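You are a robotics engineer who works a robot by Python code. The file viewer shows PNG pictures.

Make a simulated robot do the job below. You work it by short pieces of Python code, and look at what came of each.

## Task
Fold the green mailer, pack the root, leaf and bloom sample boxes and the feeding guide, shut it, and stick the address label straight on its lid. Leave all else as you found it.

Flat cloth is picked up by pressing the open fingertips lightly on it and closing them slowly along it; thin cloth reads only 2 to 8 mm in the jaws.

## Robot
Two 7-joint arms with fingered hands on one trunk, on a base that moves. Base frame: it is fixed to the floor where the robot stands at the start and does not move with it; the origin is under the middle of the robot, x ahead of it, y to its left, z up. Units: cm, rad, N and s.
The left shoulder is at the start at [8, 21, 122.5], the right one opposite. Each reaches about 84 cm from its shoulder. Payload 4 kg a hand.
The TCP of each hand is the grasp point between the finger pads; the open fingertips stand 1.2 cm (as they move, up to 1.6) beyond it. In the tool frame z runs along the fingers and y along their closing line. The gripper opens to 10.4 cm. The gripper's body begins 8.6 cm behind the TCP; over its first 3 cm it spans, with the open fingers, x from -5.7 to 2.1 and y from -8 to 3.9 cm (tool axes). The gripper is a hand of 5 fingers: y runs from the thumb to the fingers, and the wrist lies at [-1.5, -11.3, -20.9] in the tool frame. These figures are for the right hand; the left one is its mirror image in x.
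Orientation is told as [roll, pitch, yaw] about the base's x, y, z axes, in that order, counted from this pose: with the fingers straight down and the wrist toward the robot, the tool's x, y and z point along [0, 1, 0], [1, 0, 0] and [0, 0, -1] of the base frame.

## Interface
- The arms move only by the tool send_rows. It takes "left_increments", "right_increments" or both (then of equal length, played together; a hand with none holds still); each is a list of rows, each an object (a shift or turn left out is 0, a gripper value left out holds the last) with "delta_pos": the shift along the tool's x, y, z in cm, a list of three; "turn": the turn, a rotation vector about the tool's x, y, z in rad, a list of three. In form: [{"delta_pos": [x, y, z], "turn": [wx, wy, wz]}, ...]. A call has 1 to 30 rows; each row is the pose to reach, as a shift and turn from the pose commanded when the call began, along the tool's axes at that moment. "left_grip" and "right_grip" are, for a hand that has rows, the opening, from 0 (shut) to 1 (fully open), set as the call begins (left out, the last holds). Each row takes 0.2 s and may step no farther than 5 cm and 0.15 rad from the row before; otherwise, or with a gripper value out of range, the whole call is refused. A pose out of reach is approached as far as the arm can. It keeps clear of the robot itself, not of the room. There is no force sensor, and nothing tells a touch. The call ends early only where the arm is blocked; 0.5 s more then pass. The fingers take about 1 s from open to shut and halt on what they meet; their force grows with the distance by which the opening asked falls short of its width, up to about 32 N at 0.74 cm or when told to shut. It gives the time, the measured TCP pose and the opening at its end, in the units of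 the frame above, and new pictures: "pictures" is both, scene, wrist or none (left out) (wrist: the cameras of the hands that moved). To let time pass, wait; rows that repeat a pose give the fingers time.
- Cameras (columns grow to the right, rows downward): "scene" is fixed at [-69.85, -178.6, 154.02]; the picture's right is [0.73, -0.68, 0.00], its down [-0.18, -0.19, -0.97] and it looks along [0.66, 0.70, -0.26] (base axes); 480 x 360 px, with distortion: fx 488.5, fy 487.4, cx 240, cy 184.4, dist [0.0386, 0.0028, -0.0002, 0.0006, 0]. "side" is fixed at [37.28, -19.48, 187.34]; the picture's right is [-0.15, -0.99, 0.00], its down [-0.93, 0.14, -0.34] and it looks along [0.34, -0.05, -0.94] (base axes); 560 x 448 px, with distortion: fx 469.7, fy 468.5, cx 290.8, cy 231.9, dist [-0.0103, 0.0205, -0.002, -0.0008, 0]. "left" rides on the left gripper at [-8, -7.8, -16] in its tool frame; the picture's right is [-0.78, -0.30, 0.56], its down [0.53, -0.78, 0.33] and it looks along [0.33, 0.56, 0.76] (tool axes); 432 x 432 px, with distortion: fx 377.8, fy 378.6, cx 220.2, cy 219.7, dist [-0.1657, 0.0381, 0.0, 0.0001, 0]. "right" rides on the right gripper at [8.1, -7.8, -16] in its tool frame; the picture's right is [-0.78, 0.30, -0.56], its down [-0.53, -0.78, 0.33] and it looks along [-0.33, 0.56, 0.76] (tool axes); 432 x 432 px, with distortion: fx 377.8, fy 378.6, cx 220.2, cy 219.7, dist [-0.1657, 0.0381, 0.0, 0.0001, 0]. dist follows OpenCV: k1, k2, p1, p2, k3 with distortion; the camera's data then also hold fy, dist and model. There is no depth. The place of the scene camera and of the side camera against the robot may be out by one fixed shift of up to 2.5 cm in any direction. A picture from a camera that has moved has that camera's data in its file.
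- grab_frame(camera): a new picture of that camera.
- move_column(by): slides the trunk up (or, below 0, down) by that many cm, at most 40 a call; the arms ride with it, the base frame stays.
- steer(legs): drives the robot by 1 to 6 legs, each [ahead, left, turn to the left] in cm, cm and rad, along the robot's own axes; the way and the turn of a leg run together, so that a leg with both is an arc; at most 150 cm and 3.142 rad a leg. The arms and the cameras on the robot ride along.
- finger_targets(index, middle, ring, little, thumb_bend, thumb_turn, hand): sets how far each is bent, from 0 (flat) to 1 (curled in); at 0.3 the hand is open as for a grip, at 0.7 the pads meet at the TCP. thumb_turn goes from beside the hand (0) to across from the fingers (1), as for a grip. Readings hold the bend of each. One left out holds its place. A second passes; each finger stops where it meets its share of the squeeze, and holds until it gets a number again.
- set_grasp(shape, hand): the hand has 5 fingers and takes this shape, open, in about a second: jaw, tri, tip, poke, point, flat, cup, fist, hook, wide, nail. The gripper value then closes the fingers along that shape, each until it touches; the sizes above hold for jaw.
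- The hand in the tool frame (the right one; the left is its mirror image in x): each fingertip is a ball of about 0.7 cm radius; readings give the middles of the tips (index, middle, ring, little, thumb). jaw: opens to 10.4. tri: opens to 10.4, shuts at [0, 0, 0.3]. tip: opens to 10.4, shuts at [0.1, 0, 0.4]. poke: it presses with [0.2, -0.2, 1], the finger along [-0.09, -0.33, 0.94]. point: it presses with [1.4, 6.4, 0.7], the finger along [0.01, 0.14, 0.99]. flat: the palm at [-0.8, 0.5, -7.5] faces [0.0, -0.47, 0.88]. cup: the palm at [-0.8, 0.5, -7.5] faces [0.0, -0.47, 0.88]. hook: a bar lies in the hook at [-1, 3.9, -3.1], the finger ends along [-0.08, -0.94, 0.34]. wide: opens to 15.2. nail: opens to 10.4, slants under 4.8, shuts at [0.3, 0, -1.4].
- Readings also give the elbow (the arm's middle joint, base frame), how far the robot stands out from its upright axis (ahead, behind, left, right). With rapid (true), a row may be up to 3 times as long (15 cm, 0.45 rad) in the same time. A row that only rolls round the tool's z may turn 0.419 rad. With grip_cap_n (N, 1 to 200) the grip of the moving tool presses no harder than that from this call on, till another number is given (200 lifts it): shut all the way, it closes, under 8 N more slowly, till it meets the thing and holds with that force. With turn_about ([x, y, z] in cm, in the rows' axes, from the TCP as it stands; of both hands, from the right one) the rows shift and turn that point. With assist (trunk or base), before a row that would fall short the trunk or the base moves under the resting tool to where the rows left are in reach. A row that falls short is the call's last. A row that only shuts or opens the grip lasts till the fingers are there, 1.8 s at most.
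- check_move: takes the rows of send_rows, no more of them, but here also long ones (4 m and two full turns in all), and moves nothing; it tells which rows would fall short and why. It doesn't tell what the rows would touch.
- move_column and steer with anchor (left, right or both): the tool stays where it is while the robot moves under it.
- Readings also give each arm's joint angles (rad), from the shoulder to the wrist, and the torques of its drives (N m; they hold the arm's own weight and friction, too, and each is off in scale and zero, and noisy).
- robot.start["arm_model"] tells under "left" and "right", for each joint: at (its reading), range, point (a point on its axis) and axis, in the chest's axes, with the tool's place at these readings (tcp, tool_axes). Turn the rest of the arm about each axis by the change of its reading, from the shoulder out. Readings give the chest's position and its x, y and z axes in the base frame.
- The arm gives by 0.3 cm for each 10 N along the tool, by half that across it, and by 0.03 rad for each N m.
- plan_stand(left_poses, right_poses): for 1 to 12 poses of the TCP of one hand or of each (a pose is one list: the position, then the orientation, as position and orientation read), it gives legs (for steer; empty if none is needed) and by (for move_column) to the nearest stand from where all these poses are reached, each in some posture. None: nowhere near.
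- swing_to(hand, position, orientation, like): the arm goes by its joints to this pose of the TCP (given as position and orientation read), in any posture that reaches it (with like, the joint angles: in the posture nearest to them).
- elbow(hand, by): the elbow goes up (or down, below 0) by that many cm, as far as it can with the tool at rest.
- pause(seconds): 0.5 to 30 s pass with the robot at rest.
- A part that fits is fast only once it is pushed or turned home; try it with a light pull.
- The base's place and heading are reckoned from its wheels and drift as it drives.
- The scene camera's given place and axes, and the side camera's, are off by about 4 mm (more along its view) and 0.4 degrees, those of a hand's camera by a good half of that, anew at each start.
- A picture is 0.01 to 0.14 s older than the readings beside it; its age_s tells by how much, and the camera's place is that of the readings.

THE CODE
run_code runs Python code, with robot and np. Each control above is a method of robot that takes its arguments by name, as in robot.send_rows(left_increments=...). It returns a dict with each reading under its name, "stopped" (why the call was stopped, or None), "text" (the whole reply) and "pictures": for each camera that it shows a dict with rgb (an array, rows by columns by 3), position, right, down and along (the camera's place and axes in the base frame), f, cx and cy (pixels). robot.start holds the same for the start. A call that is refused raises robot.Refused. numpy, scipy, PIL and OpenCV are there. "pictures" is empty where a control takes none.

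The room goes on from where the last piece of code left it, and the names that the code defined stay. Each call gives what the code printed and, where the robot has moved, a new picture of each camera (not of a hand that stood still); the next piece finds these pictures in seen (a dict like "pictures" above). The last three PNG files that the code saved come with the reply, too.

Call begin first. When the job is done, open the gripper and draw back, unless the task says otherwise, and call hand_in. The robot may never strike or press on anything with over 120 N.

Request:
begin()

```text
The code runs in /workdir/runs/start0.
clock: 0.0
left_position: [56.3, 16.28, 105.6]
left_orientation: [0.001, 0.002, 0.001]
left_finger_gap: 10.38
left_shape: jaw
left_bend: [0.3, 0.3, 0.3, 0.3, 0.3, 0.97]
left_fingertips: [[-0.61, 5.79, 0.32], [1.09, 5.87, 0.45], [2.84, 6.05, -0.04], [4.3, 5.69, -1.9], [-0.05, -5.95, 0.27]]
left_joint angles: [-0.068, 0.843, -0.017, 1.679, -0.04, -1.874, 0.061]
left_joint torques: [-0.59, 11.62, -0.88, 2.69, 0.04, 1.02, 0.27]
left_elbow: [28.96, 19.78, 101.17]
right_position: [38.68, -57.64, 105.83]
right_orientation: [0.002, 0.001, 0.0]
right_finger_gap: 10.33
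right_shape: jaw
right_bend: [0.3, 0.3, 0.3, 0.3, 0.3, 0.97]
right_fingertips: [[0.71, 5.84, 0.32], [-1.1, 5.83, 0.34], [-2.8, 5.91, -0.02], [-4.3, 5.67, -1.88], [-0.01, -5.91, 0.17]]
right_joint angles: [1.503, 1.068, -0.628, 1.429, 1.105, -1.705, -0.492]
right_joint torques: [0.23, 16.16, 1.29, 1.82, 0.55, 0.43, 0.16]
right_elbow: [8.58, -46.55, 106.74]
trunk travel left (down, up): [-60.0, 24.0]
robot x, y, heading: [0.29, -0.07, 0.001]
stands out: [64.0, 27.0, 27.7, 63.9]
chest position: [0.24, -0.23, 122.46]
chest axes: [[1.0, 0.0, -0.0023], [0.0, 1.0, 0.0013], [0.0023, -0.0013, 1.0]]
at 0 s; pictures: scene, right, left, side
```

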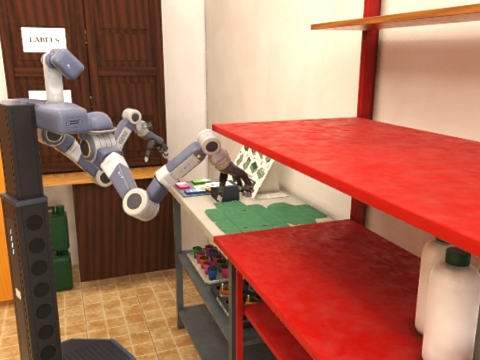

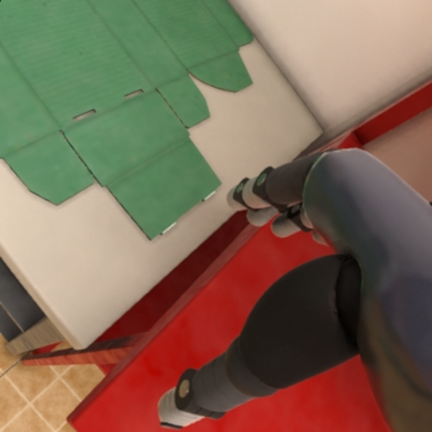

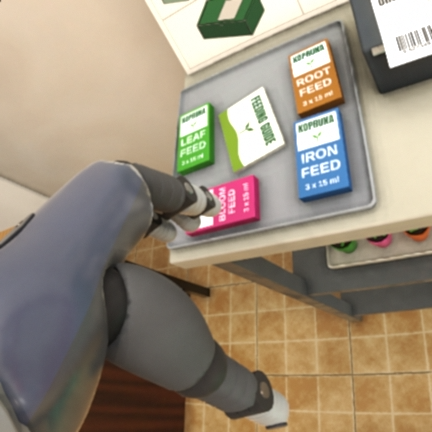

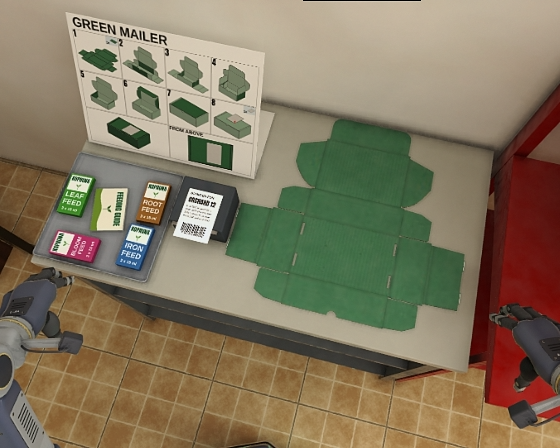

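```python
import numpy as np, cv2
from PIL import Image
s=robot.start
print(s.keys())
for k,v in s['pictures'].items():
    print(k,{a:(b if a!='rgb' else b.shape) for a,b in v.items()})
print(s['arm_model'])
im=s['pictures']['side']['rgb']
Image.fromarray(im[0:200,50:290]).resize((1200,1000),Image.BICUBIC).save('a.png')
Image.fromarray(im[100:350,210:490]).resize((1120,1000),Image.BICUBIC).save('b.png')
Image.fromarray(im[140:300,20:260]).resize((1200,800),Image.BICUBIC).save('c.png')
```

```text
dict_keys(['stopped', 'text', 'clock', 'left_position', 'left_orientation', 'left_finger_gap', 'left_shape', 'left_bend', 'left_fingertips', 'left_joint angles', 'left_joint torques', 'left_elbow', 'right_position', 'right_orientation', 'right_finger_gap', 'right_shape', 'right_bend', 'right_fingertips', 'right_joint angles', 'right_joint torques', 'right_elbow', 'trunk travel left (down, up)', 'robot x, y, heading', 'stands out', 'chest position', 'chest axes', 'pictures', 'arm_model'])
scene {'position': array([ -69.85, -178.6 ,  154.02]), 'right': array([ 0.7303, -0.6831,  0.    ]), 'down': array([-0.1786, -0.191 , -0.9652]), 'along': array([ 0.6593,  0.7049, -0.2615]), 'f': 488.5, 'cx': 240.0, 'cy': 184.4, 'fy': 487.4, 'dist': array([ 0.0386,  0.0028, -0.0002,  0.0006,  0.    ]), 'model': 'radial', 'age_s': 0.035, 'rgb': (360, 480, 3)}
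right {'position': array([ 30.93, -49.52, 121.68]), 'right': array([ 0.2945, -0.7771,  0.5562]), 'down': array([-0.7779, -0.5329, -0.3328]), 'along': array([ 0.5551, -0.3347, -0.7616]), 'f': 377.8, 'cx': 220.2, 'cy': 219.7, 'fy': 378.6, 'dist': array([-1.657e-01,  3.810e-02,  0.000e+00,  1.000e-04,  0.000e+00]), 'model': 'radial', 'age_s': 0.02, 'rgb': (432, 432, 3)}
left {'position': array([ 48.6 ,   8.15, 121.55]), 'right': array([-0.2952, -0.7757, -0.5579]), 'down': array([-0.7772,  0.5344, -0.332 ]), 'along': array([ 0.5557,  0.3355, -0.7606]), 'f': 377.8, 'cx': 220.2, 'cy': 219.7, 'fy': 378.6, 'dist': array([-1.657e-01,  3.810e-02,  0.000e+00,  1.000e-04,  0.000e+00]), 'model': 'radial', 'age_s': 0.017, 'rgb': (432, 432, 3)}
side {'position': array([ 37.28, -19.48, 187.34]), 'right': array([-0.1494, -0.9888,  0.    ]), 'down': array([-0.9285,  0.1403, -0.344 ]), 'along': array([ 0.3401, -0.0514, -0.939 ]), 'f': 469.7, 'cx': 290.8, 'cy': 231.9, 'fy': 468.5, 'dist': array([-0.0103,  0.0205, -0.002 , -0.0008,  0.    ]), 'model': 'radial', 'age_s': 0.045, 'rgb': (448, 560, 3)}
{'left': {'at': [-0.06877, 0.84247, -0.0178, 1.67831, -0.03944, -1.87518, 0.06056], 'range': [[-1.8675, 1.8675], [-1.15192, 2.16421], [-2.56563, 2.56563], [0.03491, 2.56563], [-2.86234, 2.86234], [-2.00713, 2.00713], [-3.00197, 3.00197]], 'point': [[7.71, 21.17, 7.0], [7.72, 21.16, 0.0], [14.44, 20.7, -5.98], [28.78, 19.72, -21.41], [32.7, 19.3, -12.43], [44.47, 18.15, 4.19], [48.7, 18.14, -1.39]], 'axis': [[-0.0023, 0.0013, 1.0], [-0.0688, -0.9976, 0.0012], [-0.746, 0.0522, 0.6639], [-0.0805, -0.9967, -0.0121], [-0.5772, 0.0565, -0.8146], [-0.0484, -0.9982, -0.035], [-0.6047, 0.0014, 0.7965]], 'slides': [False, False, False, False, False, False, False], 'tcp': [55.89, 16.61, -16.69], 'tool_axes':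 [[0.0001, 1.0, -0.0017], [1.0, -0.0001, 0.0036], [0.0036, -0.0017, -1.0]]}, 'right': {'at': [1.50203, 1.06762, -0.62814, 1.42942, 1.10532, -1.70571, -0.49271], 'range': [[-1.8675, 1.8675], [-1.15192, 2.16421], [-2.56563, 2.56563], [0.03491, 2.56563], [-2.86234, 2.86234], [-2.00713, 2.00713], [-3.00197, 3.00197]], 'point': [[7.71, -20.83, 7.06], [7.72, -20.84, 0.06], [8.27, -28.71, -4.27], [8.34, -46.38, -15.79], [14.28, -49.23, -8.54], [26.81, -58.77, 4.43], [31.04, -58.78, -1.14]], 'axis': [[0.0023, -0.0013, -1.0], [-0.9976, -0.0688, -0.0022], [0.0613, -0.8746, -0.481], [-0.7889, -0.3377, 0.5135], [0.614, -0.4676, 0.6358], [-0.3768, -0.8815, -0.2845], [0.6046, -0.0014, -0.7965]], 'slides': [False, False, False, False, False, False, False], 'tcp': [38.23, -57.31, -16.45], 'tool_axes': [[0.0001, 1.0, -0.0017], [1.0, 0.0, 0.0035], [0.0035, -0.0017, -1.0]]}}
at 0 s; pictures: a.png, b.png, c.png
```

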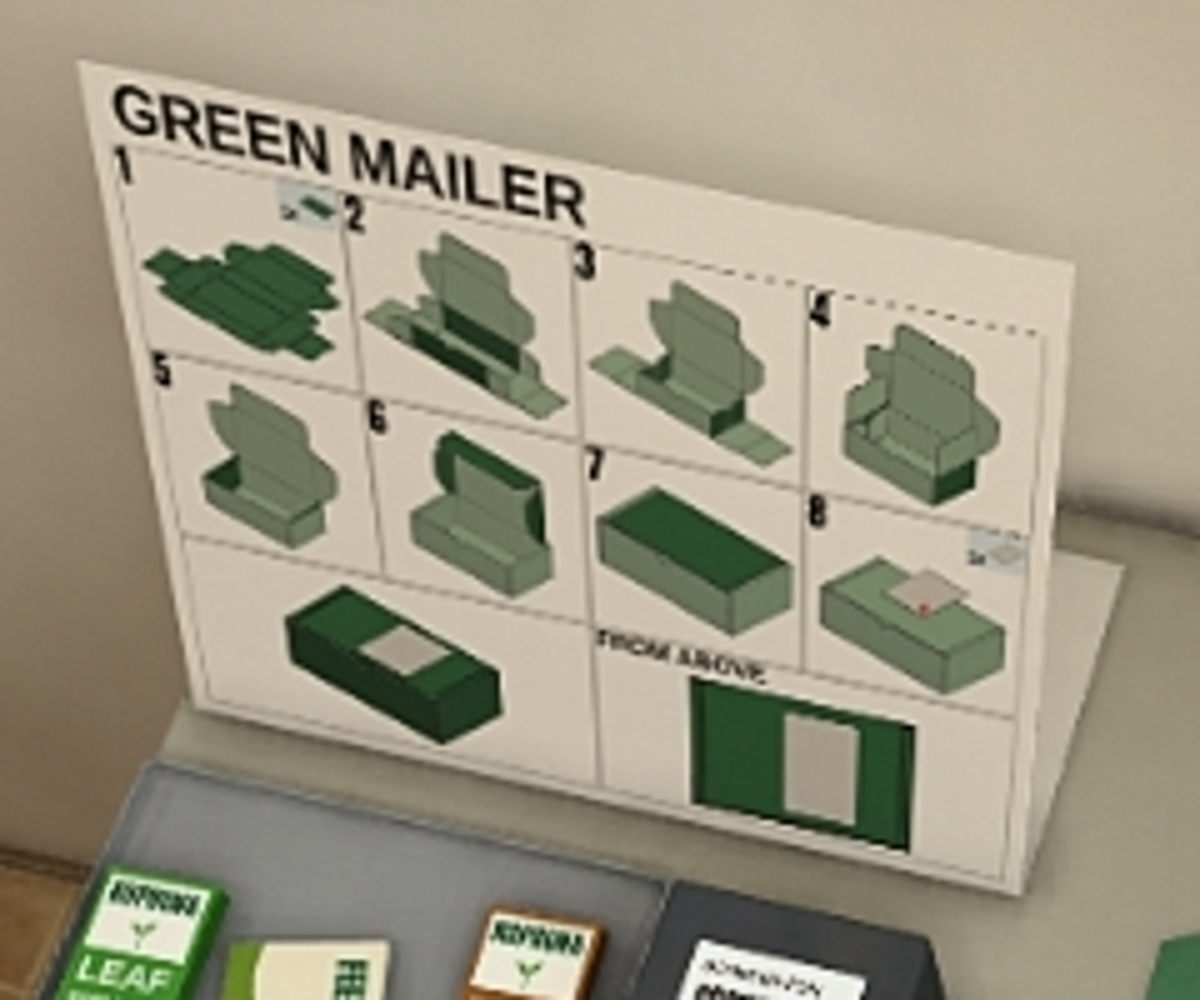

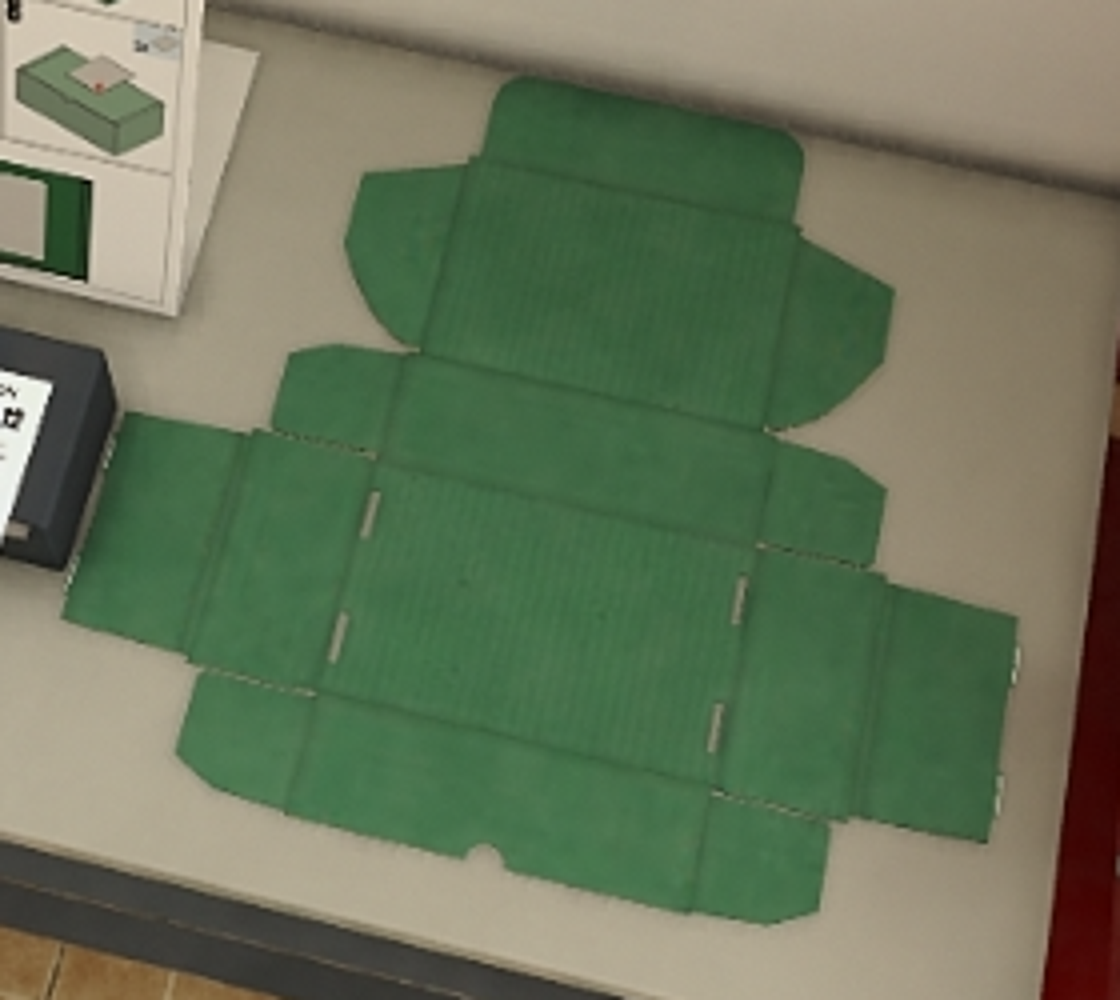

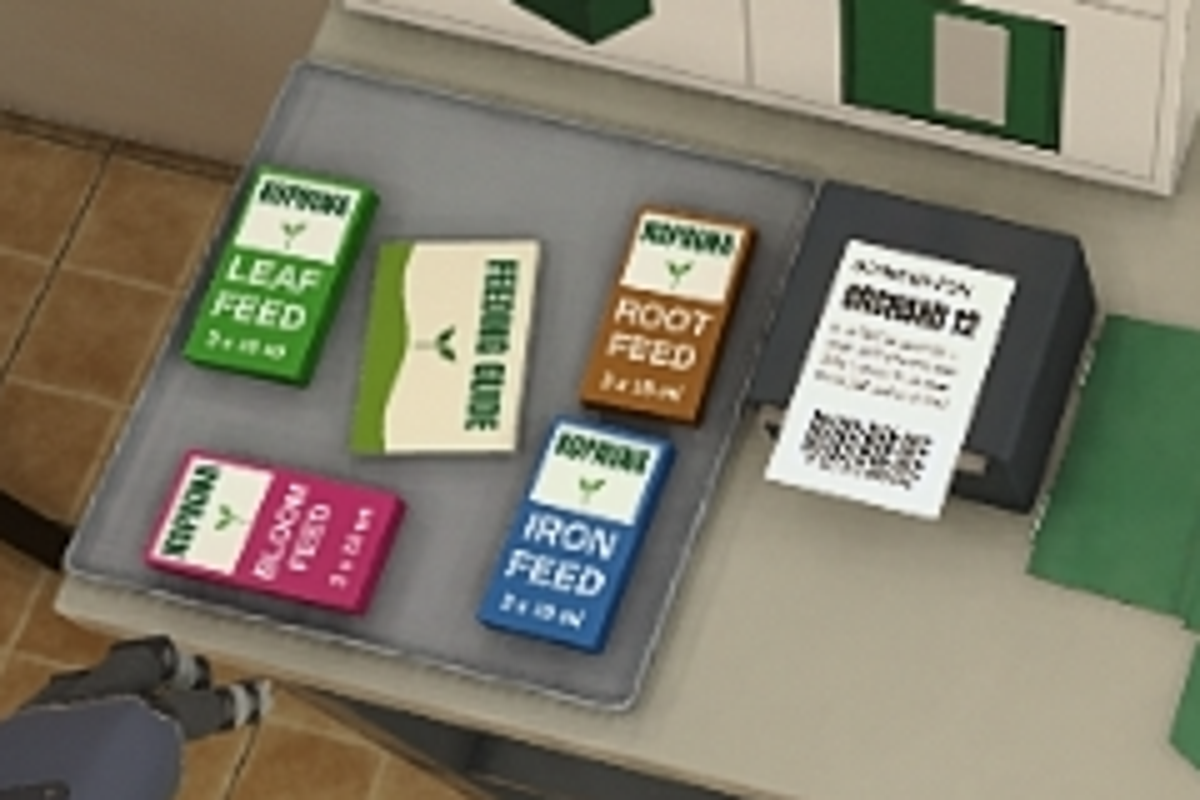

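```python
import time
from scipy.spatial.transform import Rotation as Rot
def Kof(c): return np.array([[c['f'],0,c['cx']],[0,c.get('fy',c['f']),c['cy']],[0,0,1.]])
def Rof(c): return np.array([c['right'],c['down'],c['along']],float)
def ray(c,u,v):
    p=cv2.undistortPointsIter(np.array([[[u,v]]],float),Kof(c),np.array(c['dist'],float),None,None,(cv2.TERM_CRITERIA_COUNT|cv2.TERM_CRITERIA_EPS,50,1e-9))[0,0]
    d=Rof(c).T@np.array([p[0],p[1],1.]); return np.array(c['position'],float),d/np.linalg.norm(d)
def onz(c,u,v,z):
    o,d=ray(c,u,v); return o+d*(z-o[2])/d[2]
def proj(c,P):
    P=np.atleast_2d(np.array(P,float)); q=(P-np.array(c['position']))@Rof(c).T
    x=q[:,0]/q[:,2]; y=q[:,1]/q[:,2]; k1,k2,p1,p2,k3=c['dist']; r2=x*x+y*y
    f=1+k1*r2+k2*r2*r2+k3*r2**3
    xd=x*f+2*p1*x*y+p2*(r2+2*x*x); yd=y*f+p1*(r2+2*y*y)+2*p2*x*y
    return np.stack([c['f']*xd+c['cx'],c.get('fy',c['f'])*yd+c['cy']],1)
def tri(*obs):
    A=np.zeros((3,3));b=np.zeros(3);rs=[]
    for c,u,v in obs:
        o,d=ray(c,u,v);M=np.eye(3)-np.outer(d,d);A+=M;b+=M@o;rs.append((o,M))
    P=np.linalg.solve(A,b)
    return P,[round(float(np.linalg.norm(M@(P-o))),2) for o,M in rs]
def crop(c,x0,y0,x1,y1,sc,name,grid=0):
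    im=c['rgb'] if isinstance(c,dict) else c
    o=cv2.resize(np.ascontiguousarray(im[y0:y1,x0:x1]),None,fx=sc,fy=sc,interpolation=cv2.INTER_CUBIC)
    if grid:
        for x in range((x0//grid+1)*grid,x1,grid):
            X=int((x-x0+.5)*sc); cv2.line(o,(X,0),(X,8),(255,0,0),1); cv2.putText(o,str(x),(X-12,20),0,0.4,(255,0,0),1)
        for y in range((y0//grid+1)*grid,y1,grid):
            Y=int((y-y0+.5)*sc); cv2.line(o,(0,Y),(8,Y),(255,0,0),1); cv2.putText(o,str(y),(10,Y+4),0,0.4,(255,0,0),1)
    if name: Image.fromarray(o).save(name)
    return o
np.set_printoptions(precision=2,suppress=True,linewidth=150)
P0=s['pictures']
crop(P0['right'],0,0,300,300,3.5,'a.png',20)
crop(P0['left'],132,0,432,300,3.5,'b.png',20)
crop(P0['scene'],150,120,350,260,6,'c.png',20)
```

```text
at 0 s; pictures: a.png, b.png, c.png
```

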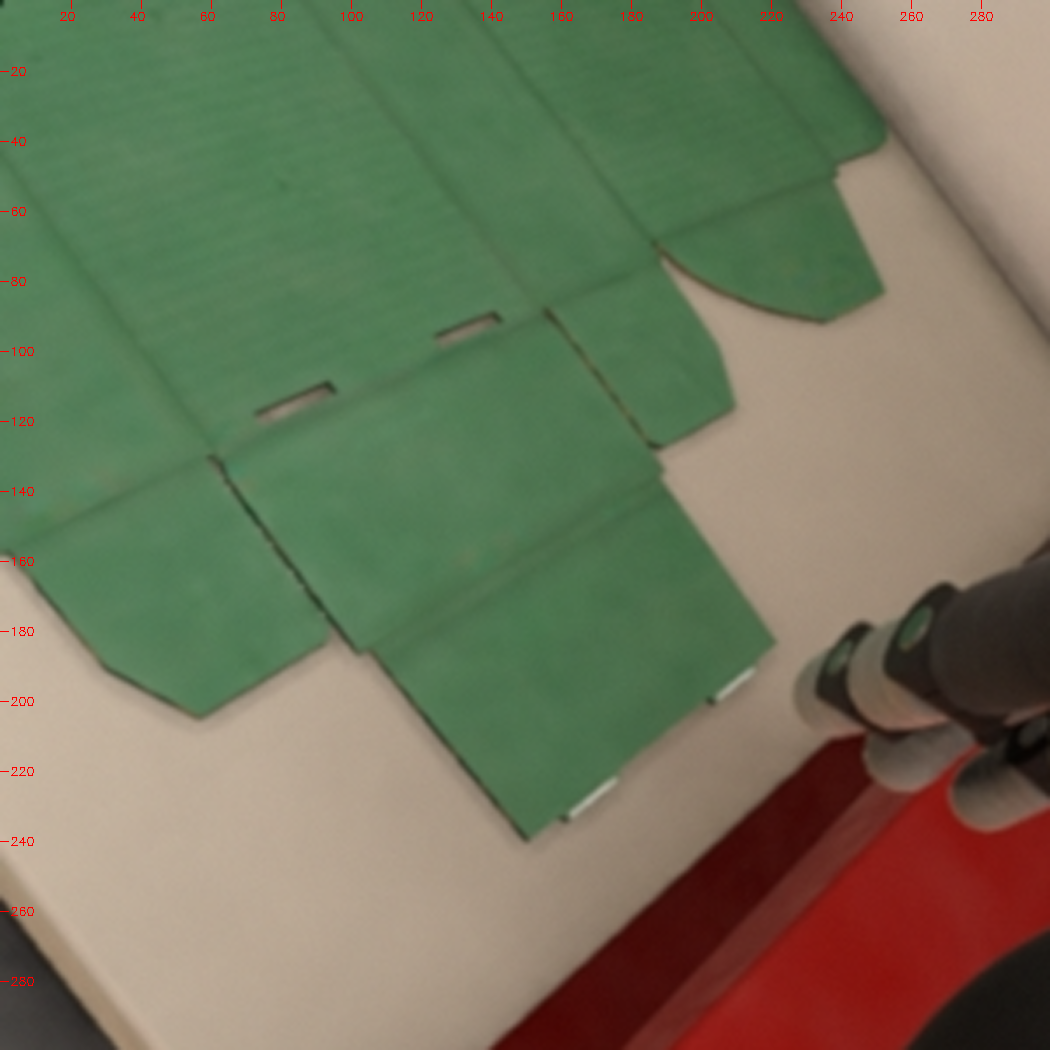

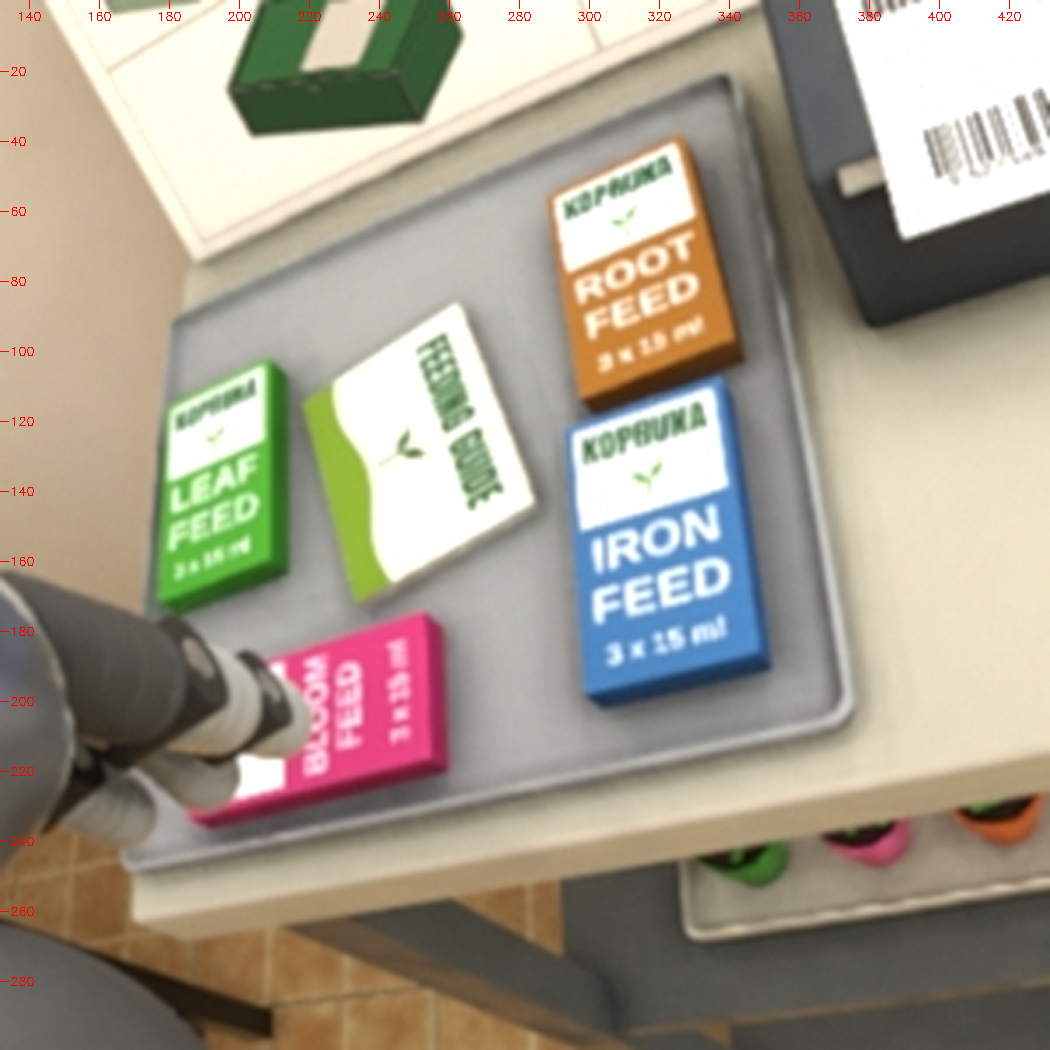

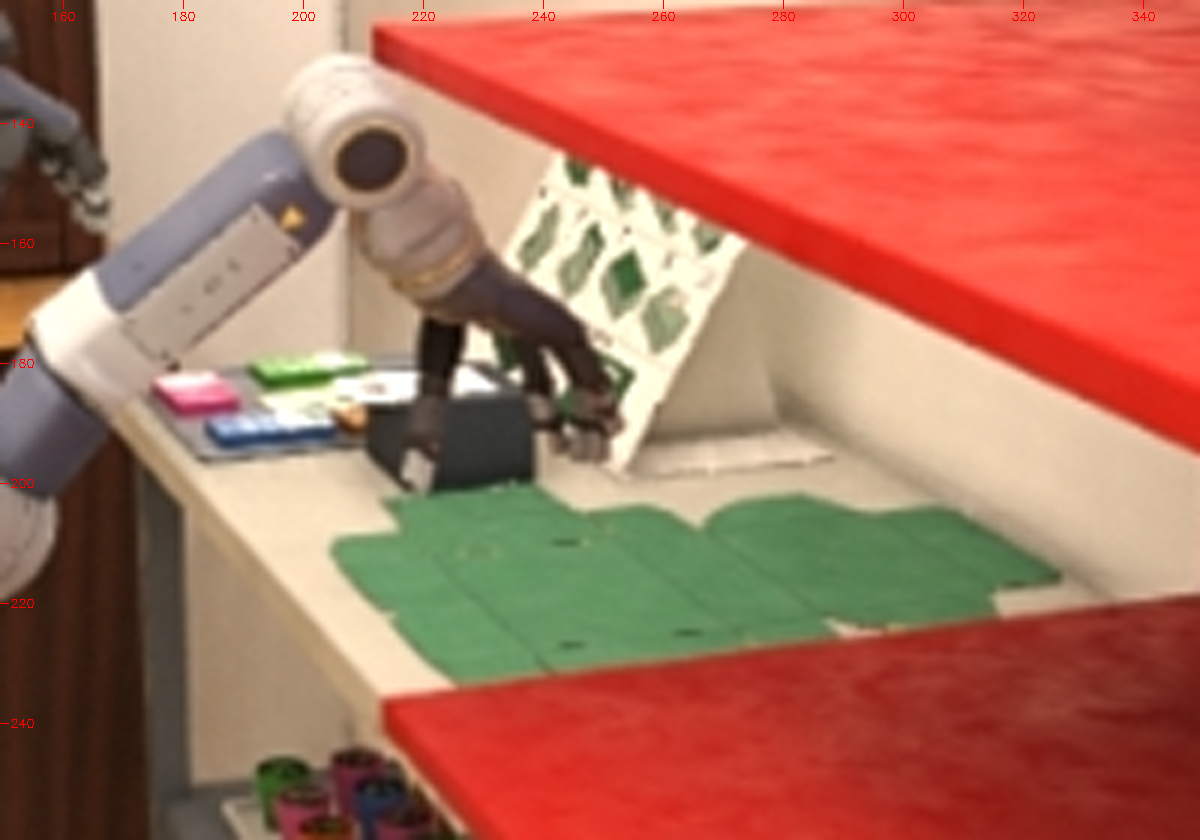

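```python
S=P0['side'];Rr=P0['right'];Lf=P0['left'];Sc=P0['scene']
def sb(x,y): return (210+x/4-.5,100+y/4-.5)
for a,b in [((987,842),(150,239.5)),((1018,618),(221,183)),((820,910),(57,204.5)),((894,290),(252,83)),((713,793),(60,130.5)),((757,545),(155,88))]:
    print(tri((S,*sb(*a)),(Rr,*b)))
def sc_(x,y): return (20+x/5-.5,140+y/5-.5)
for a,b in [((765,478),(389,68)),((540,240),(262.5,86.5)),((515,450),(284.5,143)),((352,452),(233,171)),((640,207),(288,56)),((480,620),(298.5,197)),((620,708),(371,205))]:
    print(tri((S,*sc_(*a)),(Lf,*b)))
```

```text
(array([ 51.12, -59.07,  82.81]), [0.03, 0.03])
(array([ 63.29, -63.94,  84.27]), [0.19, 0.19])
(array([ 48.55, -48.42,  83.68]), [0.29, 0.29])
(array([ 84.6 , -61.94,  85.04]), [0.26, 0.26])
(array([ 55.8 , -43.99,  84.44]), [0.11, 0.11])
(array([ 69.77, -49.8 ,  84.74]), [0.07, 0.07])
(array([73.99, -0.04, 92.49]), [0.83, 0.83])
(array([91.43, 11.58, 84.35]), [0.65, 0.65])
(array([80.76, 13.16, 84.01]), [0.71, 0.71])
(array([82.3 , 21.11, 83.4 ]), [0.51, 0.51])
(array([91.52,  6.27, 85.96]), [0.72, 0.72])
(array([72.36, 14.79, 84.72]), [0.69, 0.69])
(array([66.57,  8.46, 85.75]), [0.93, 0.93])
at 0 s; pictures: none, as the robot has not moved
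```

```python
def ortho(c,z,x0,x1,y0,y1,res=10,name=None,grid=5,T=None):
    # picture: up=+x, right=-y ; T: optional 2D frame (origin xy, angle)
    xs=np.arange(x1,x0,-1/res); ys=np.arange(y1,y0,-1/res)
    X,Y=np.meshgrid(xs,ys,indexing='ij')
    if T is not None:
        ca,sa=np.cos(T[2]),np.sin(T[2]); X,Y=T[0]+ca*X-sa*Y,T[1]+sa*X+ca*Y
    P=np.stack([X.ravel(),Y.ravel(),np.full(X.size,z)],1)
    uv=proj(c,P); q=(P-c['position'])@Rof(c).T
    bad=(q[:,2]<1)|(np.hypot(q[:,0],q[:,1])/np.abs(q[:,2])>1.1); uv[bad]=-10
    uv=uv.reshape(*X.shape,2).astype(np.float32)
    o=cv2.remap(c['rgb'],uv[...,0],uv[...,1],cv2.INTER_CUBIC)
    if grid:
        ov=o.copy()
        for x in np.arange(np.ceil(x0/grid)*grid,x1,grid):
            r=int(round((x1-x)*res)); cv2.line(ov,(0,r),(o.shape[1],r),(255,255,0),1)
        for y in np.arange(np.ceil(y0/grid)*grid,y1,grid):
            r=int(round((y1-y)*res)); cv2.line(ov,(r,0),(r,o.shape[0]),(255,255,0),1)
        o=cv2.addWeighted(o,.78,ov,.22,0)
        for x in np.arange(np.ceil(x0/grid)*grid,x1,grid):
            r=int(round((x1-x)*res)); cv2.putText(o,'%g'%x,(2,r+4),0,0.4,(255,0,0),1)
        for y in np.arange(np.ceil(y0/grid)*grid,y1,grid):
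            r=int(round((y1-y)*res)); cv2.putText(o,'%g'%y,(r-10,12),0,0.4,(255,0,0),1)
    if name: Image.fromarray(o).save(name)
    return o
ortho(S,84,20,130,-90,45,9,'a.png');
```

```text
at 0 s; pictures: a.png
```

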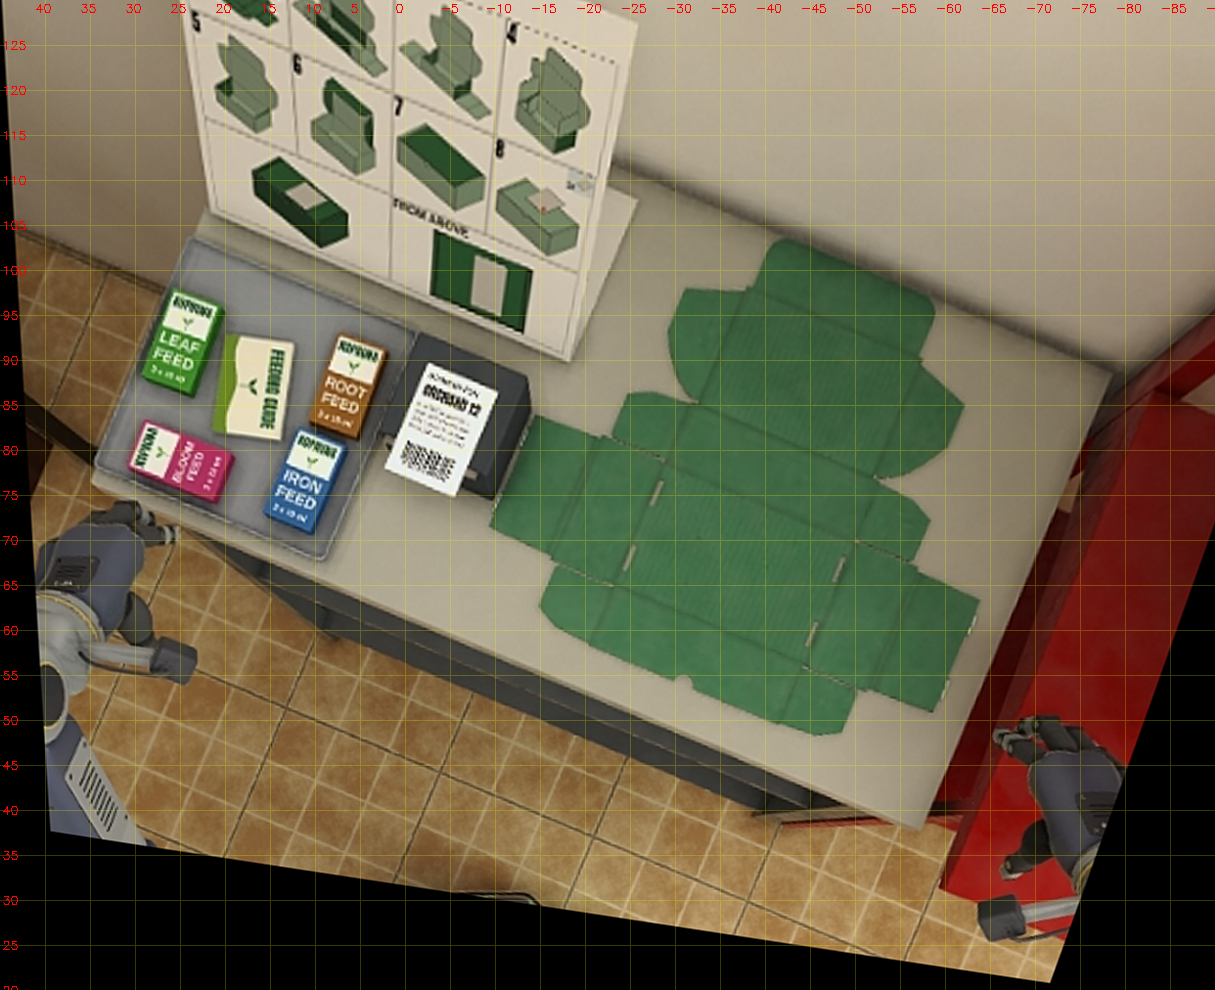

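```python
print('shelf low corner',tri((Sc,213.5,237),(S,485,402),(Rr,67,421)))
# card corners in side picture
def sa(x,y): return (50+x/5-.5,y/5-.5)
src=np.float32([sa(78,62),sa(1076,266),sa(1021,896),sa(188,708)])
print('card BL',tri((S,*src[3]),(Lf,188,75)))
print('card BR',tri((S,*src[2]),(Sc,253,198.5)))
print('card TR',tri((S,*src[1]),(Sc,274,160)))
H=cv2.getPerspectiveTransform(src,np.float32([[0,0],[1300,0],[1300,1000],[0,1000]]))
Image.fromarray(cv2.warpPerspective(S['rgb'],H,(1300,1000),flags=cv2.INTER_CUBIC)).save('a.png')
o,d=ray(Sc,211,125)
for z in (125,130,135,140): print(o+d*(z-o[2])/d[2])
ang=np.radians(-22.7)
ortho(S,84,20,125,-70,75,8,'b.png',T=(0,0,ang));
```

```text
shelf low corner (array([ 31.25, -56.66,  92.18]), [0.33, 0.74, 0.89])
card BL (array([106.27,  21.31,  84.  ]), [0.62, 0.62])
card BR (array([ 88.78, -18.24,  85.89]), [0.05, 0.05])
card TR (array([103.5 , -22.33, 105.83]), [4.13, 4.13])
[ 58.71 -23.64 125.  ]
[ 36.56 -50.34 130.  ]
[ 14.41 -77.04 135.  ]
[  -7.74 -103.74  140.  ]
at 0 s; pictures: a.png, b.png
```

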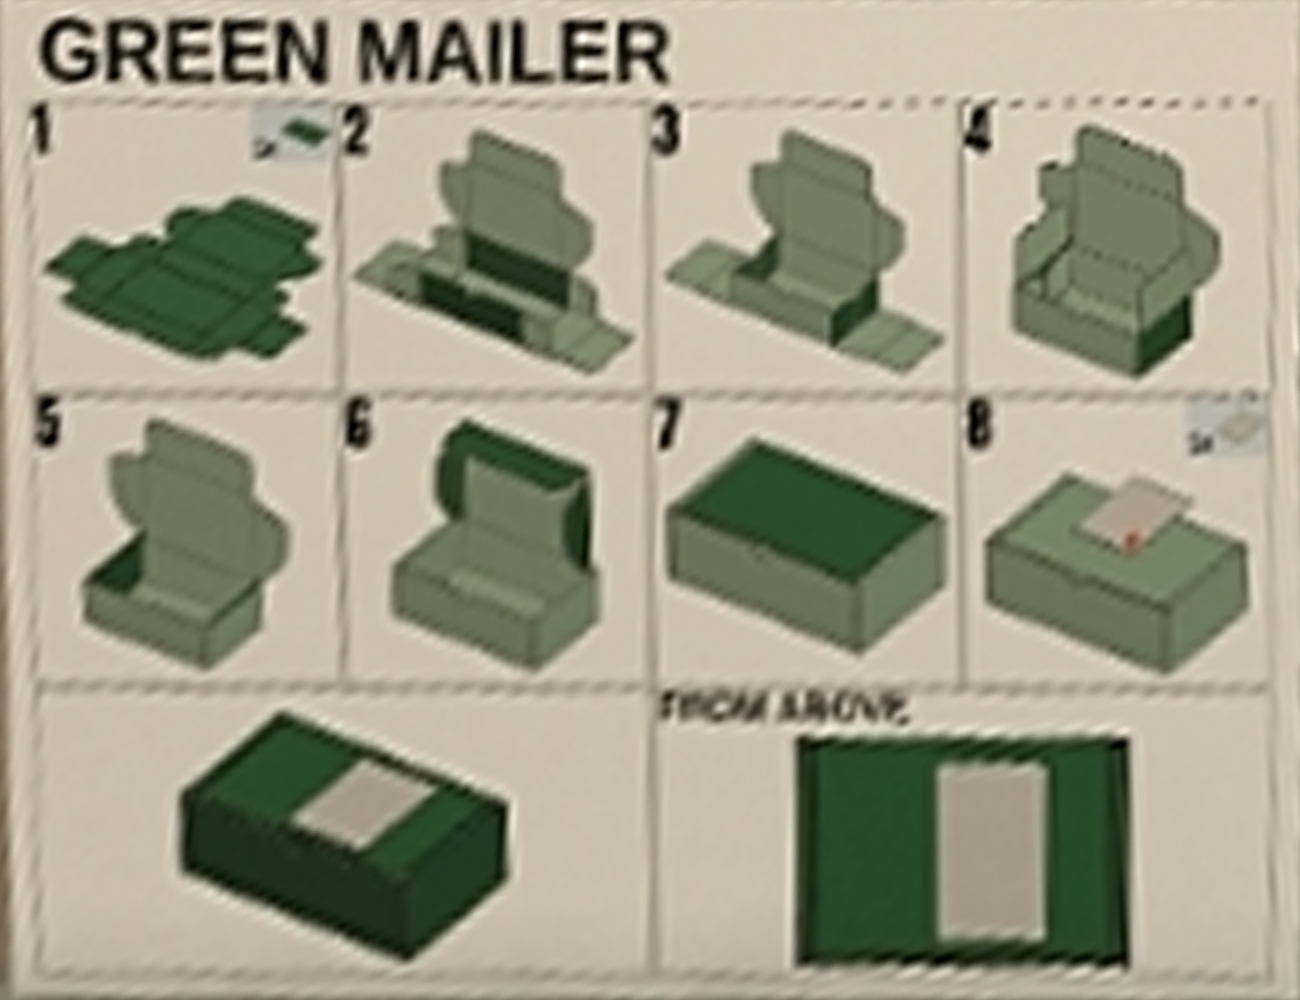

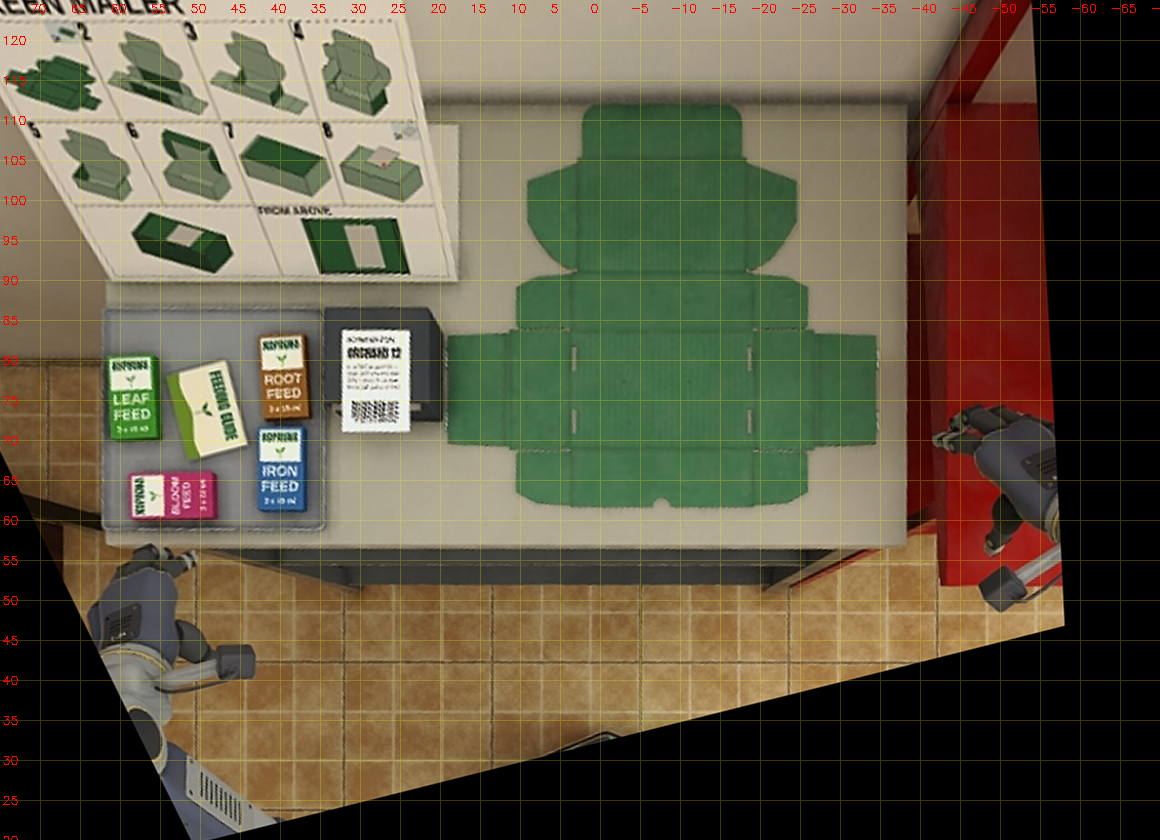

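```python
ANG=np.radians(-22.7)
RW=Rot.from_euler('z',ANG).as_matrix()   # table->base
R0=np.array([[0,1,0],[1,0,0],[0,0,-1.]]).T
def Rz(d): return Rot.from_euler('z',d,degrees=True).as_matrix()
def Ry(d): return Rot.from_euler('y',d,degrees=True).as_matrix()
def Rx(d): return Rot.from_euler('x',d,degrees=True).as_matrix()
def ORI(roll=0,pitch=0,yaw=0): return Rz(yaw)@Ry(pitch)@Rx(roll)@R0
def A(*x): return np.array(x,float)
def camW(c):
    d=dict(c)
    for k in ('position','right','down','along'): d[k]=RW.T@np.array(c[k],float)
    return d
st=dict(robot.start); cams={k:camW(v) for k,v in st['pictures'].items()}
def upd(r):
    for k,v in r.items():
        if k!='pictures': st[k]=v
    for k,v in r.get('pictures',{}).items(): cams[k]=camW(v)
    if r.get('stopped'): print('STOPPED',r['stopped'])
    return r
def pose(h):
    return RW.T@np.array(st[h+'_position'],float), RW.T@Rot.from_euler('xyz',st[h+'_orientation']).as_matrix()@R0
def rpy(R): return Rot.from_matrix(R@R0.T).as_euler('xyz',degrees=True)
def tobase(p,R): return list(map(float,RW@p)),list(map(float,Rot.from_matrix(RW@R@R0.T).as_euler('xyz')))
cmd={h:pose(h) for h in ('left','right')}
def sync(*hs):
    for h in hs or ('left','right'): cmd[h]=pose(h)
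def tips(h):
    p,R=pose(h); return p+np.array(st[h+'_fingertips'])@R.T
def show(*hs):
    for h in hs or ('left','right'):
        p,R=pose(h); e=Rot.from_matrix(R@cmd[h][1].T).as_rotvec(degrees=True)
        print(h,'p',p,'rpy',rpy(R).round(1),'err',p-cmd[h][0],e.round(1),'gap',st[h+'_finger_gap'],'elb',(RW.T@np.array(st[h+'_elbow'])).round(0),'q',np.array(st[h+'_joint angles']))
def interp(a,b,t):
    rv=Rot.from_matrix(a[1].T@b[1]).as_rotvec()
    return a[0]+(b[0]-a[0])*t, a[1]@Rot.from_rotvec(rv*t).as_matrix()
def dist(a,b): return np.linalg.norm(a[0]-b[0]),np.linalg.norm(Rot.from_matrix(a[1].T@b[1]).as_rotvec())
def rows_of(h,ps):
    p0,Q=cmd[h]
    return [{'delta_pos':[float(x) for x in Q.T@(p-p0)],'turn':[float(x) for x in Rot.from_matrix(Q.T@R).as_rotvec()]} for p,R in ps]
def norm_wps(h,w):
    if w is None: return None
    if isinstance(w,(tuple,np.ndarray)): w=[w]
    out=[];R=cmd[h][1]
    for x in w:
        if isinstance(x,np.ndarray): out.append((x,R))
        else: R=x[1]; out.append((np.array(x[0],float),R))
    return out
def plan(left=None,right=None,v=3.0,w=0.12):
    W={h:norm_wps(h,x) for h,x in (('left',left),('right',right)) if x is not None}
    n=max(len(x) for x in W.values())
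    for h in W: W[h]=[cmd[h]]+W[h]+[W[h][-1]]*(n-len(W[h]))
    P={h:[] for h in W}
    for i in range(n):
        k=1
        for h in W:
            d,a=dist(W[h][i],W[h][i+1]); k=max(k,int(np.ceil(max(d/v,a/w)-1e-6)))
        for h in W: P[h]+=[interp(W[h][i],W[h][i+1],(j+1)/k) for j in range(k)]
    return P
def move(left=None,right=None,v=3.0,w=0.12,lg=None,rg=None,pics=None,**kw):
    P=plan(left,right,v,w); n=len(next(iter(P.values())))
    for i in range(0,n,30):
        a={h+'_increments':rows_of(h,P[h][i:i+30]) for h in P}
        if lg is not None: a['left_grip']=lg
        if rg is not None: a['right_grip']=rg
        if pics and i+30>=n: a['pictures']=pics
        r=upd(robot.send_rows(**a,**kw))
        for h in P: cmd[h]=P[h][i:i+30][-1]
        if r.get('stopped'):
            print(r['text'][:600]); sync(*P.keys()); return False
    return True
def check(left=None,right=None):
    P=plan(left,right,1e3,1e3)
    r=robot.check_move(**{h+'_increments':rows_of(h,P[h]) for h in P}); return r['text']
def grab(*names):
    for n in names: upd(robot.grab_frame(camera=n))
show()
p,R=cmd['right']
print(check(right=[p+A(-4,3,0),A(47,-2,107)]))
move(right=[p+A(-4,3,0),A(47,-2,107)])
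show()
```

```text
left p [ 45.66  36.75 105.6 ] rpy [ 0.1  0.1 22.8] err [0. 0. 0.] [0. 0. 0.] gap 10.38 elb [ 19.  29. 101.] q [-0.07  0.84 -0.02  1.68 -0.04 -1.87  0.06]
right p [ 57.93 -38.25 105.83] rpy [ 0.1  0.1 22.7] err [0. 0. 0.] [0. 0. 0.] gap 10.33 elb [ 26. -40. 107.] q [ 1.5   1.07 -0.63  1.43  1.1  -1.71 -0.49]
every row is in reach
right fingertips at the last pose, as now bent (base frame): [[48.3, -19.2, 106.6], [48.4, -20.9, 106.5], [48.4, -22.6, 106.9], [48.2, -24.1, 108.8], [36.6, -19.8, 106.7]]
left p [ 45.66  36.78 105.58] rpy [ 0.1  0.1 22.8] err [ 0.01  0.04 -0.02] [0. 0. 0.] gap 10.38 elb [ 19.  29. 101.] q [-0.07  0.84 -0.02  1.68 -0.04 -1.88  0.06]
right p [ 46.97  -1.94 106.86] rpy [ 0.1  0.1 22.7] err [-0.03  0.06 -0.14] [0. 0. 0.] gap 10.33 elb [ 38. -34. 112.] q [ 0.98  1.25 -1.11  2.2   0.97 -1.78  0.92]
at 4 s; pictures: scene, right, side
```

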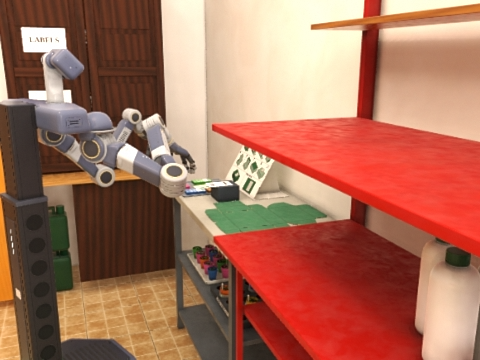

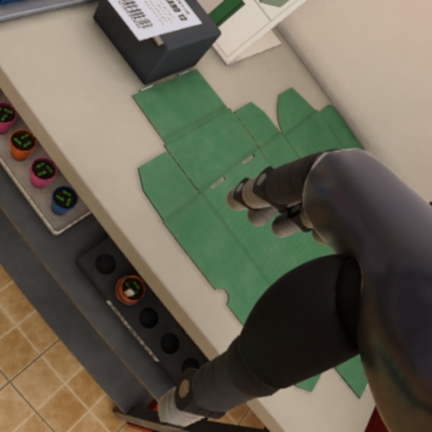

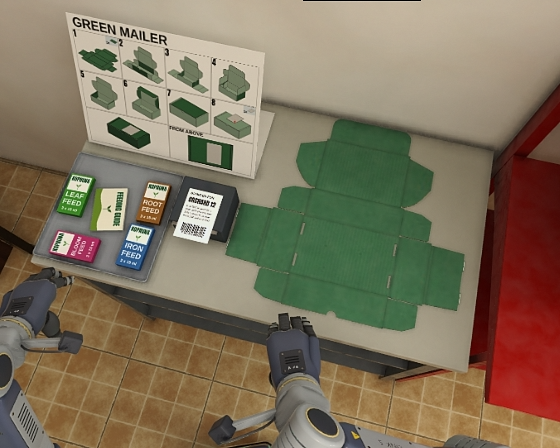

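```python
upd(robot.elbow(hand='right',by=-8)); show('right')
upd(robot.move_column(by=14))
r=upd(robot.steer(legs=[[0,0,float(ANG)],[16,-2,0]]))
sync(); show(); print(st['robot x, y, heading'],RW.T@A(*st['robot x, y, heading'][:2],0),st['chest position'],st['stands out'])
```

```text
right p [ 46.99  -1.91 106.87] rpy [ 0.2  0.2 22.7] err [-0.01  0.09 -0.13] [ 0.   0.1 -0. ] gap 10.33 elb [ 38. -27. 105.] q [ 0.79  0.99 -0.87  2.2   0.74 -2.01  0.7 ]
left p [ 72.31  14.   119.59] rpy [ 0.1  0.1 -0.4] err [0. 0. 0.] [0. 0. 0.] gap 10.38 elb [ 45.  17. 115.] q [-0.07  0.84 -0.02  1.68 -0.04 -1.88  0.06]
right p [ 58.32 -22.29 120.95] rpy [ 0.   0.2 -0.4] err [0. 0. 0.] [0. 0. 0.] gap 10.33 elb [ 40. -42. 119.] q [ 0.79  0.99 -0.87  2.2   0.74 -2.02  0.7 ]
[13.59, -7.92, -0.401] [15.59 -2.06  0.  ] [14.2, -8.35, 136.34] [64.1, 27.0, 27.8, 46.8]
at 11 s; pictures: scene, right, left, side
```

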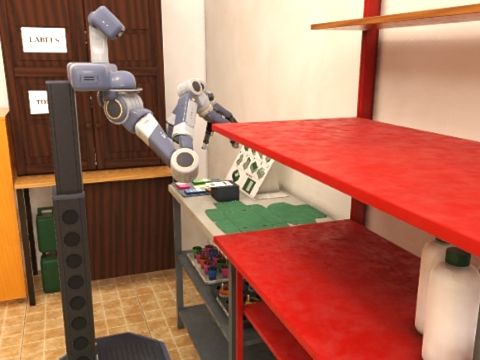

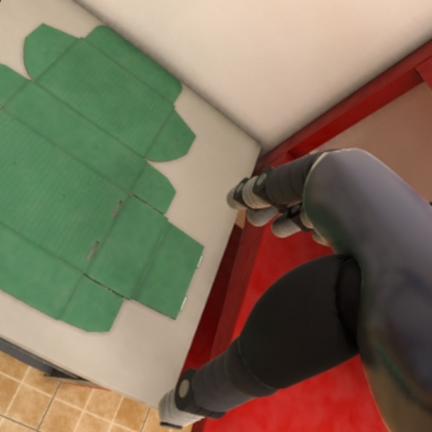

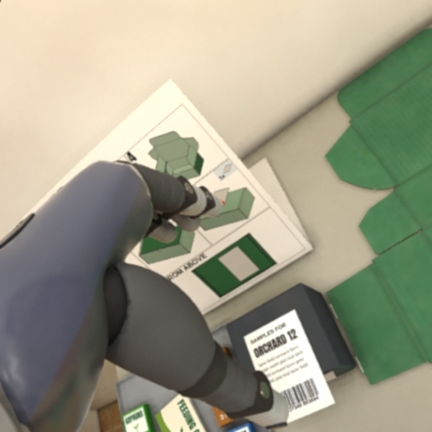

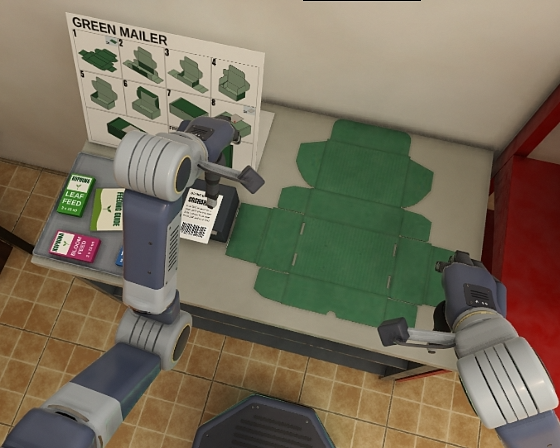

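```python
AM=robot.start['arm_model']
def chest():
    return RW.T@np.array(st['chest position']), RW.T@np.array(st['chest axes']).T
def fk(h,q,ch=None,full=False):
    m=AM[h]; c,C=ch or chest()
    R=np.eye(3);t=np.zeros(3);pts=[];axs=[]
    for i in range(7):
        p=np.array(m['point'][i]);a=np.array(m['axis'][i]);a=a/np.linalg.norm(a)
        pts.append(c+C@(R@p+t));axs.append(C@R@a)
        Q=Rot.from_rotvec(a*(q[i]-m['at'][i])).as_matrix()
        t=R@(p-Q@p)+t;R=R@Q
    P=c+C@(R@np.array(m['tcp'])+t);T=C@R@np.array(m['tool_axes']).T
    return (P,T,np.array(pts),np.array(axs)) if full else (P,T)
for h in ('left','right'):
    P,T=fk(h,st[h+'_joint angles']);print(P,rpy(T),pose(h)[0])
def ik(h,p,R,q0=None,ch=None,it=80,mid=0.0):
    lim=np.array(AM[h]['range']);q=np.array(st[h+'_joint angles'] if q0 is None else q0,float)
    for k in range(it):
        P,T,pts,axs=fk(h,q,ch,True)
        e=np.r_[p-P,20*Rot.from_matrix(R@T.T).as_rotvec()]
        if np.linalg.norm(e)<0.02 and (mid==0 or k>30): break
        J=np.vstack([np.cross(axs,P-pts).T,20*axs.T])
        free=np.ones(7)
        for _ in range(2):
            Jf=J*free; Ji=Jf.T@np.linalg.inv(Jf@Jf.T+1.0*np.eye(6)); dq=Ji@e
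            if mid and k<it-15:
                x=(q-lim.mean(1))/(lim[:,1]-lim[:,0])*2
                dq+=(np.eye(7)-Ji@Jf)@(-mid*x**3*free)
            hit=((q<=lim[:,0]+1e-6)&(dq<0))|((q>=lim[:,1]-1e-6)&(dq>0))
            if not hit.any(): break
            free[hit]=0
        dq*=min(1,0.3/np.abs(dq).max()); q=np.clip(q+dq,lim[:,0],lim[:,1])
    return q,np.linalg.norm(e),pts[3],float(np.min(np.minimum(q-lim[:,0],lim[:,1]-q)))
CAMT={'left':(A(-8,-7.8,-16),A(.33,.56,.76)),'right':(A(8.1,-7.8,-16),A(-.33,.56,.76))}
tg=(A(66,26,116),ORI(0,-25,20))
print(check(left=tg), ik('left',*tg))
move(left=tg,right=(A(60,-18,108),ORI(0,0,10)))
show()
```

```text
[ 72.17  14.01 119.62] [ 0.02 -0.04 -0.39] [ 72.31  14.   119.59]
[ 58.1  -22.19 120.93] [ 0.1   0.09 -0.44] [ 58.32 -22.29 120.95]
every row is in reach
left fingertips at the last pose, as now bent (base frame): [[76.1, -2.3, 118.2], [76.3, -0.6, 118.2], [76.3, 1.1, 118.6], [75.3, 2.6, 120.2], [65.5, -1.2, 113.4]] (array([ 0.09,  0.22,  0.  ,  2.18, -0.24, -1.34,  0.18]), np.float64(0.001273533083881154), array([ 28.88,  19.25, 106.63]), 0.38576476443320074)
left p [ 65.84  25.87 116.21] rpy [  0.2 -25.1  19.9] err [-0.16 -0.13  0.21] [ 0.2 -0.  -0. ] gap 10.38 elb [ 29.  19. 107.] q [ 0.07  0.23  0.02  2.19 -0.24 -1.35  0.17]
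right p [ 59.7  -17.99 108.01] rpy [-0.1  0.  10.2] err [-0.3   0.01  0.01] [-0.1 -0.   0.2] gap 10.38 elb [ 32. -41. 113.] q [ 1.03  0.71 -1.41  2.11  0.46 -1.52  0.53]
at 13 s; pictures: scene, right, left, side
```

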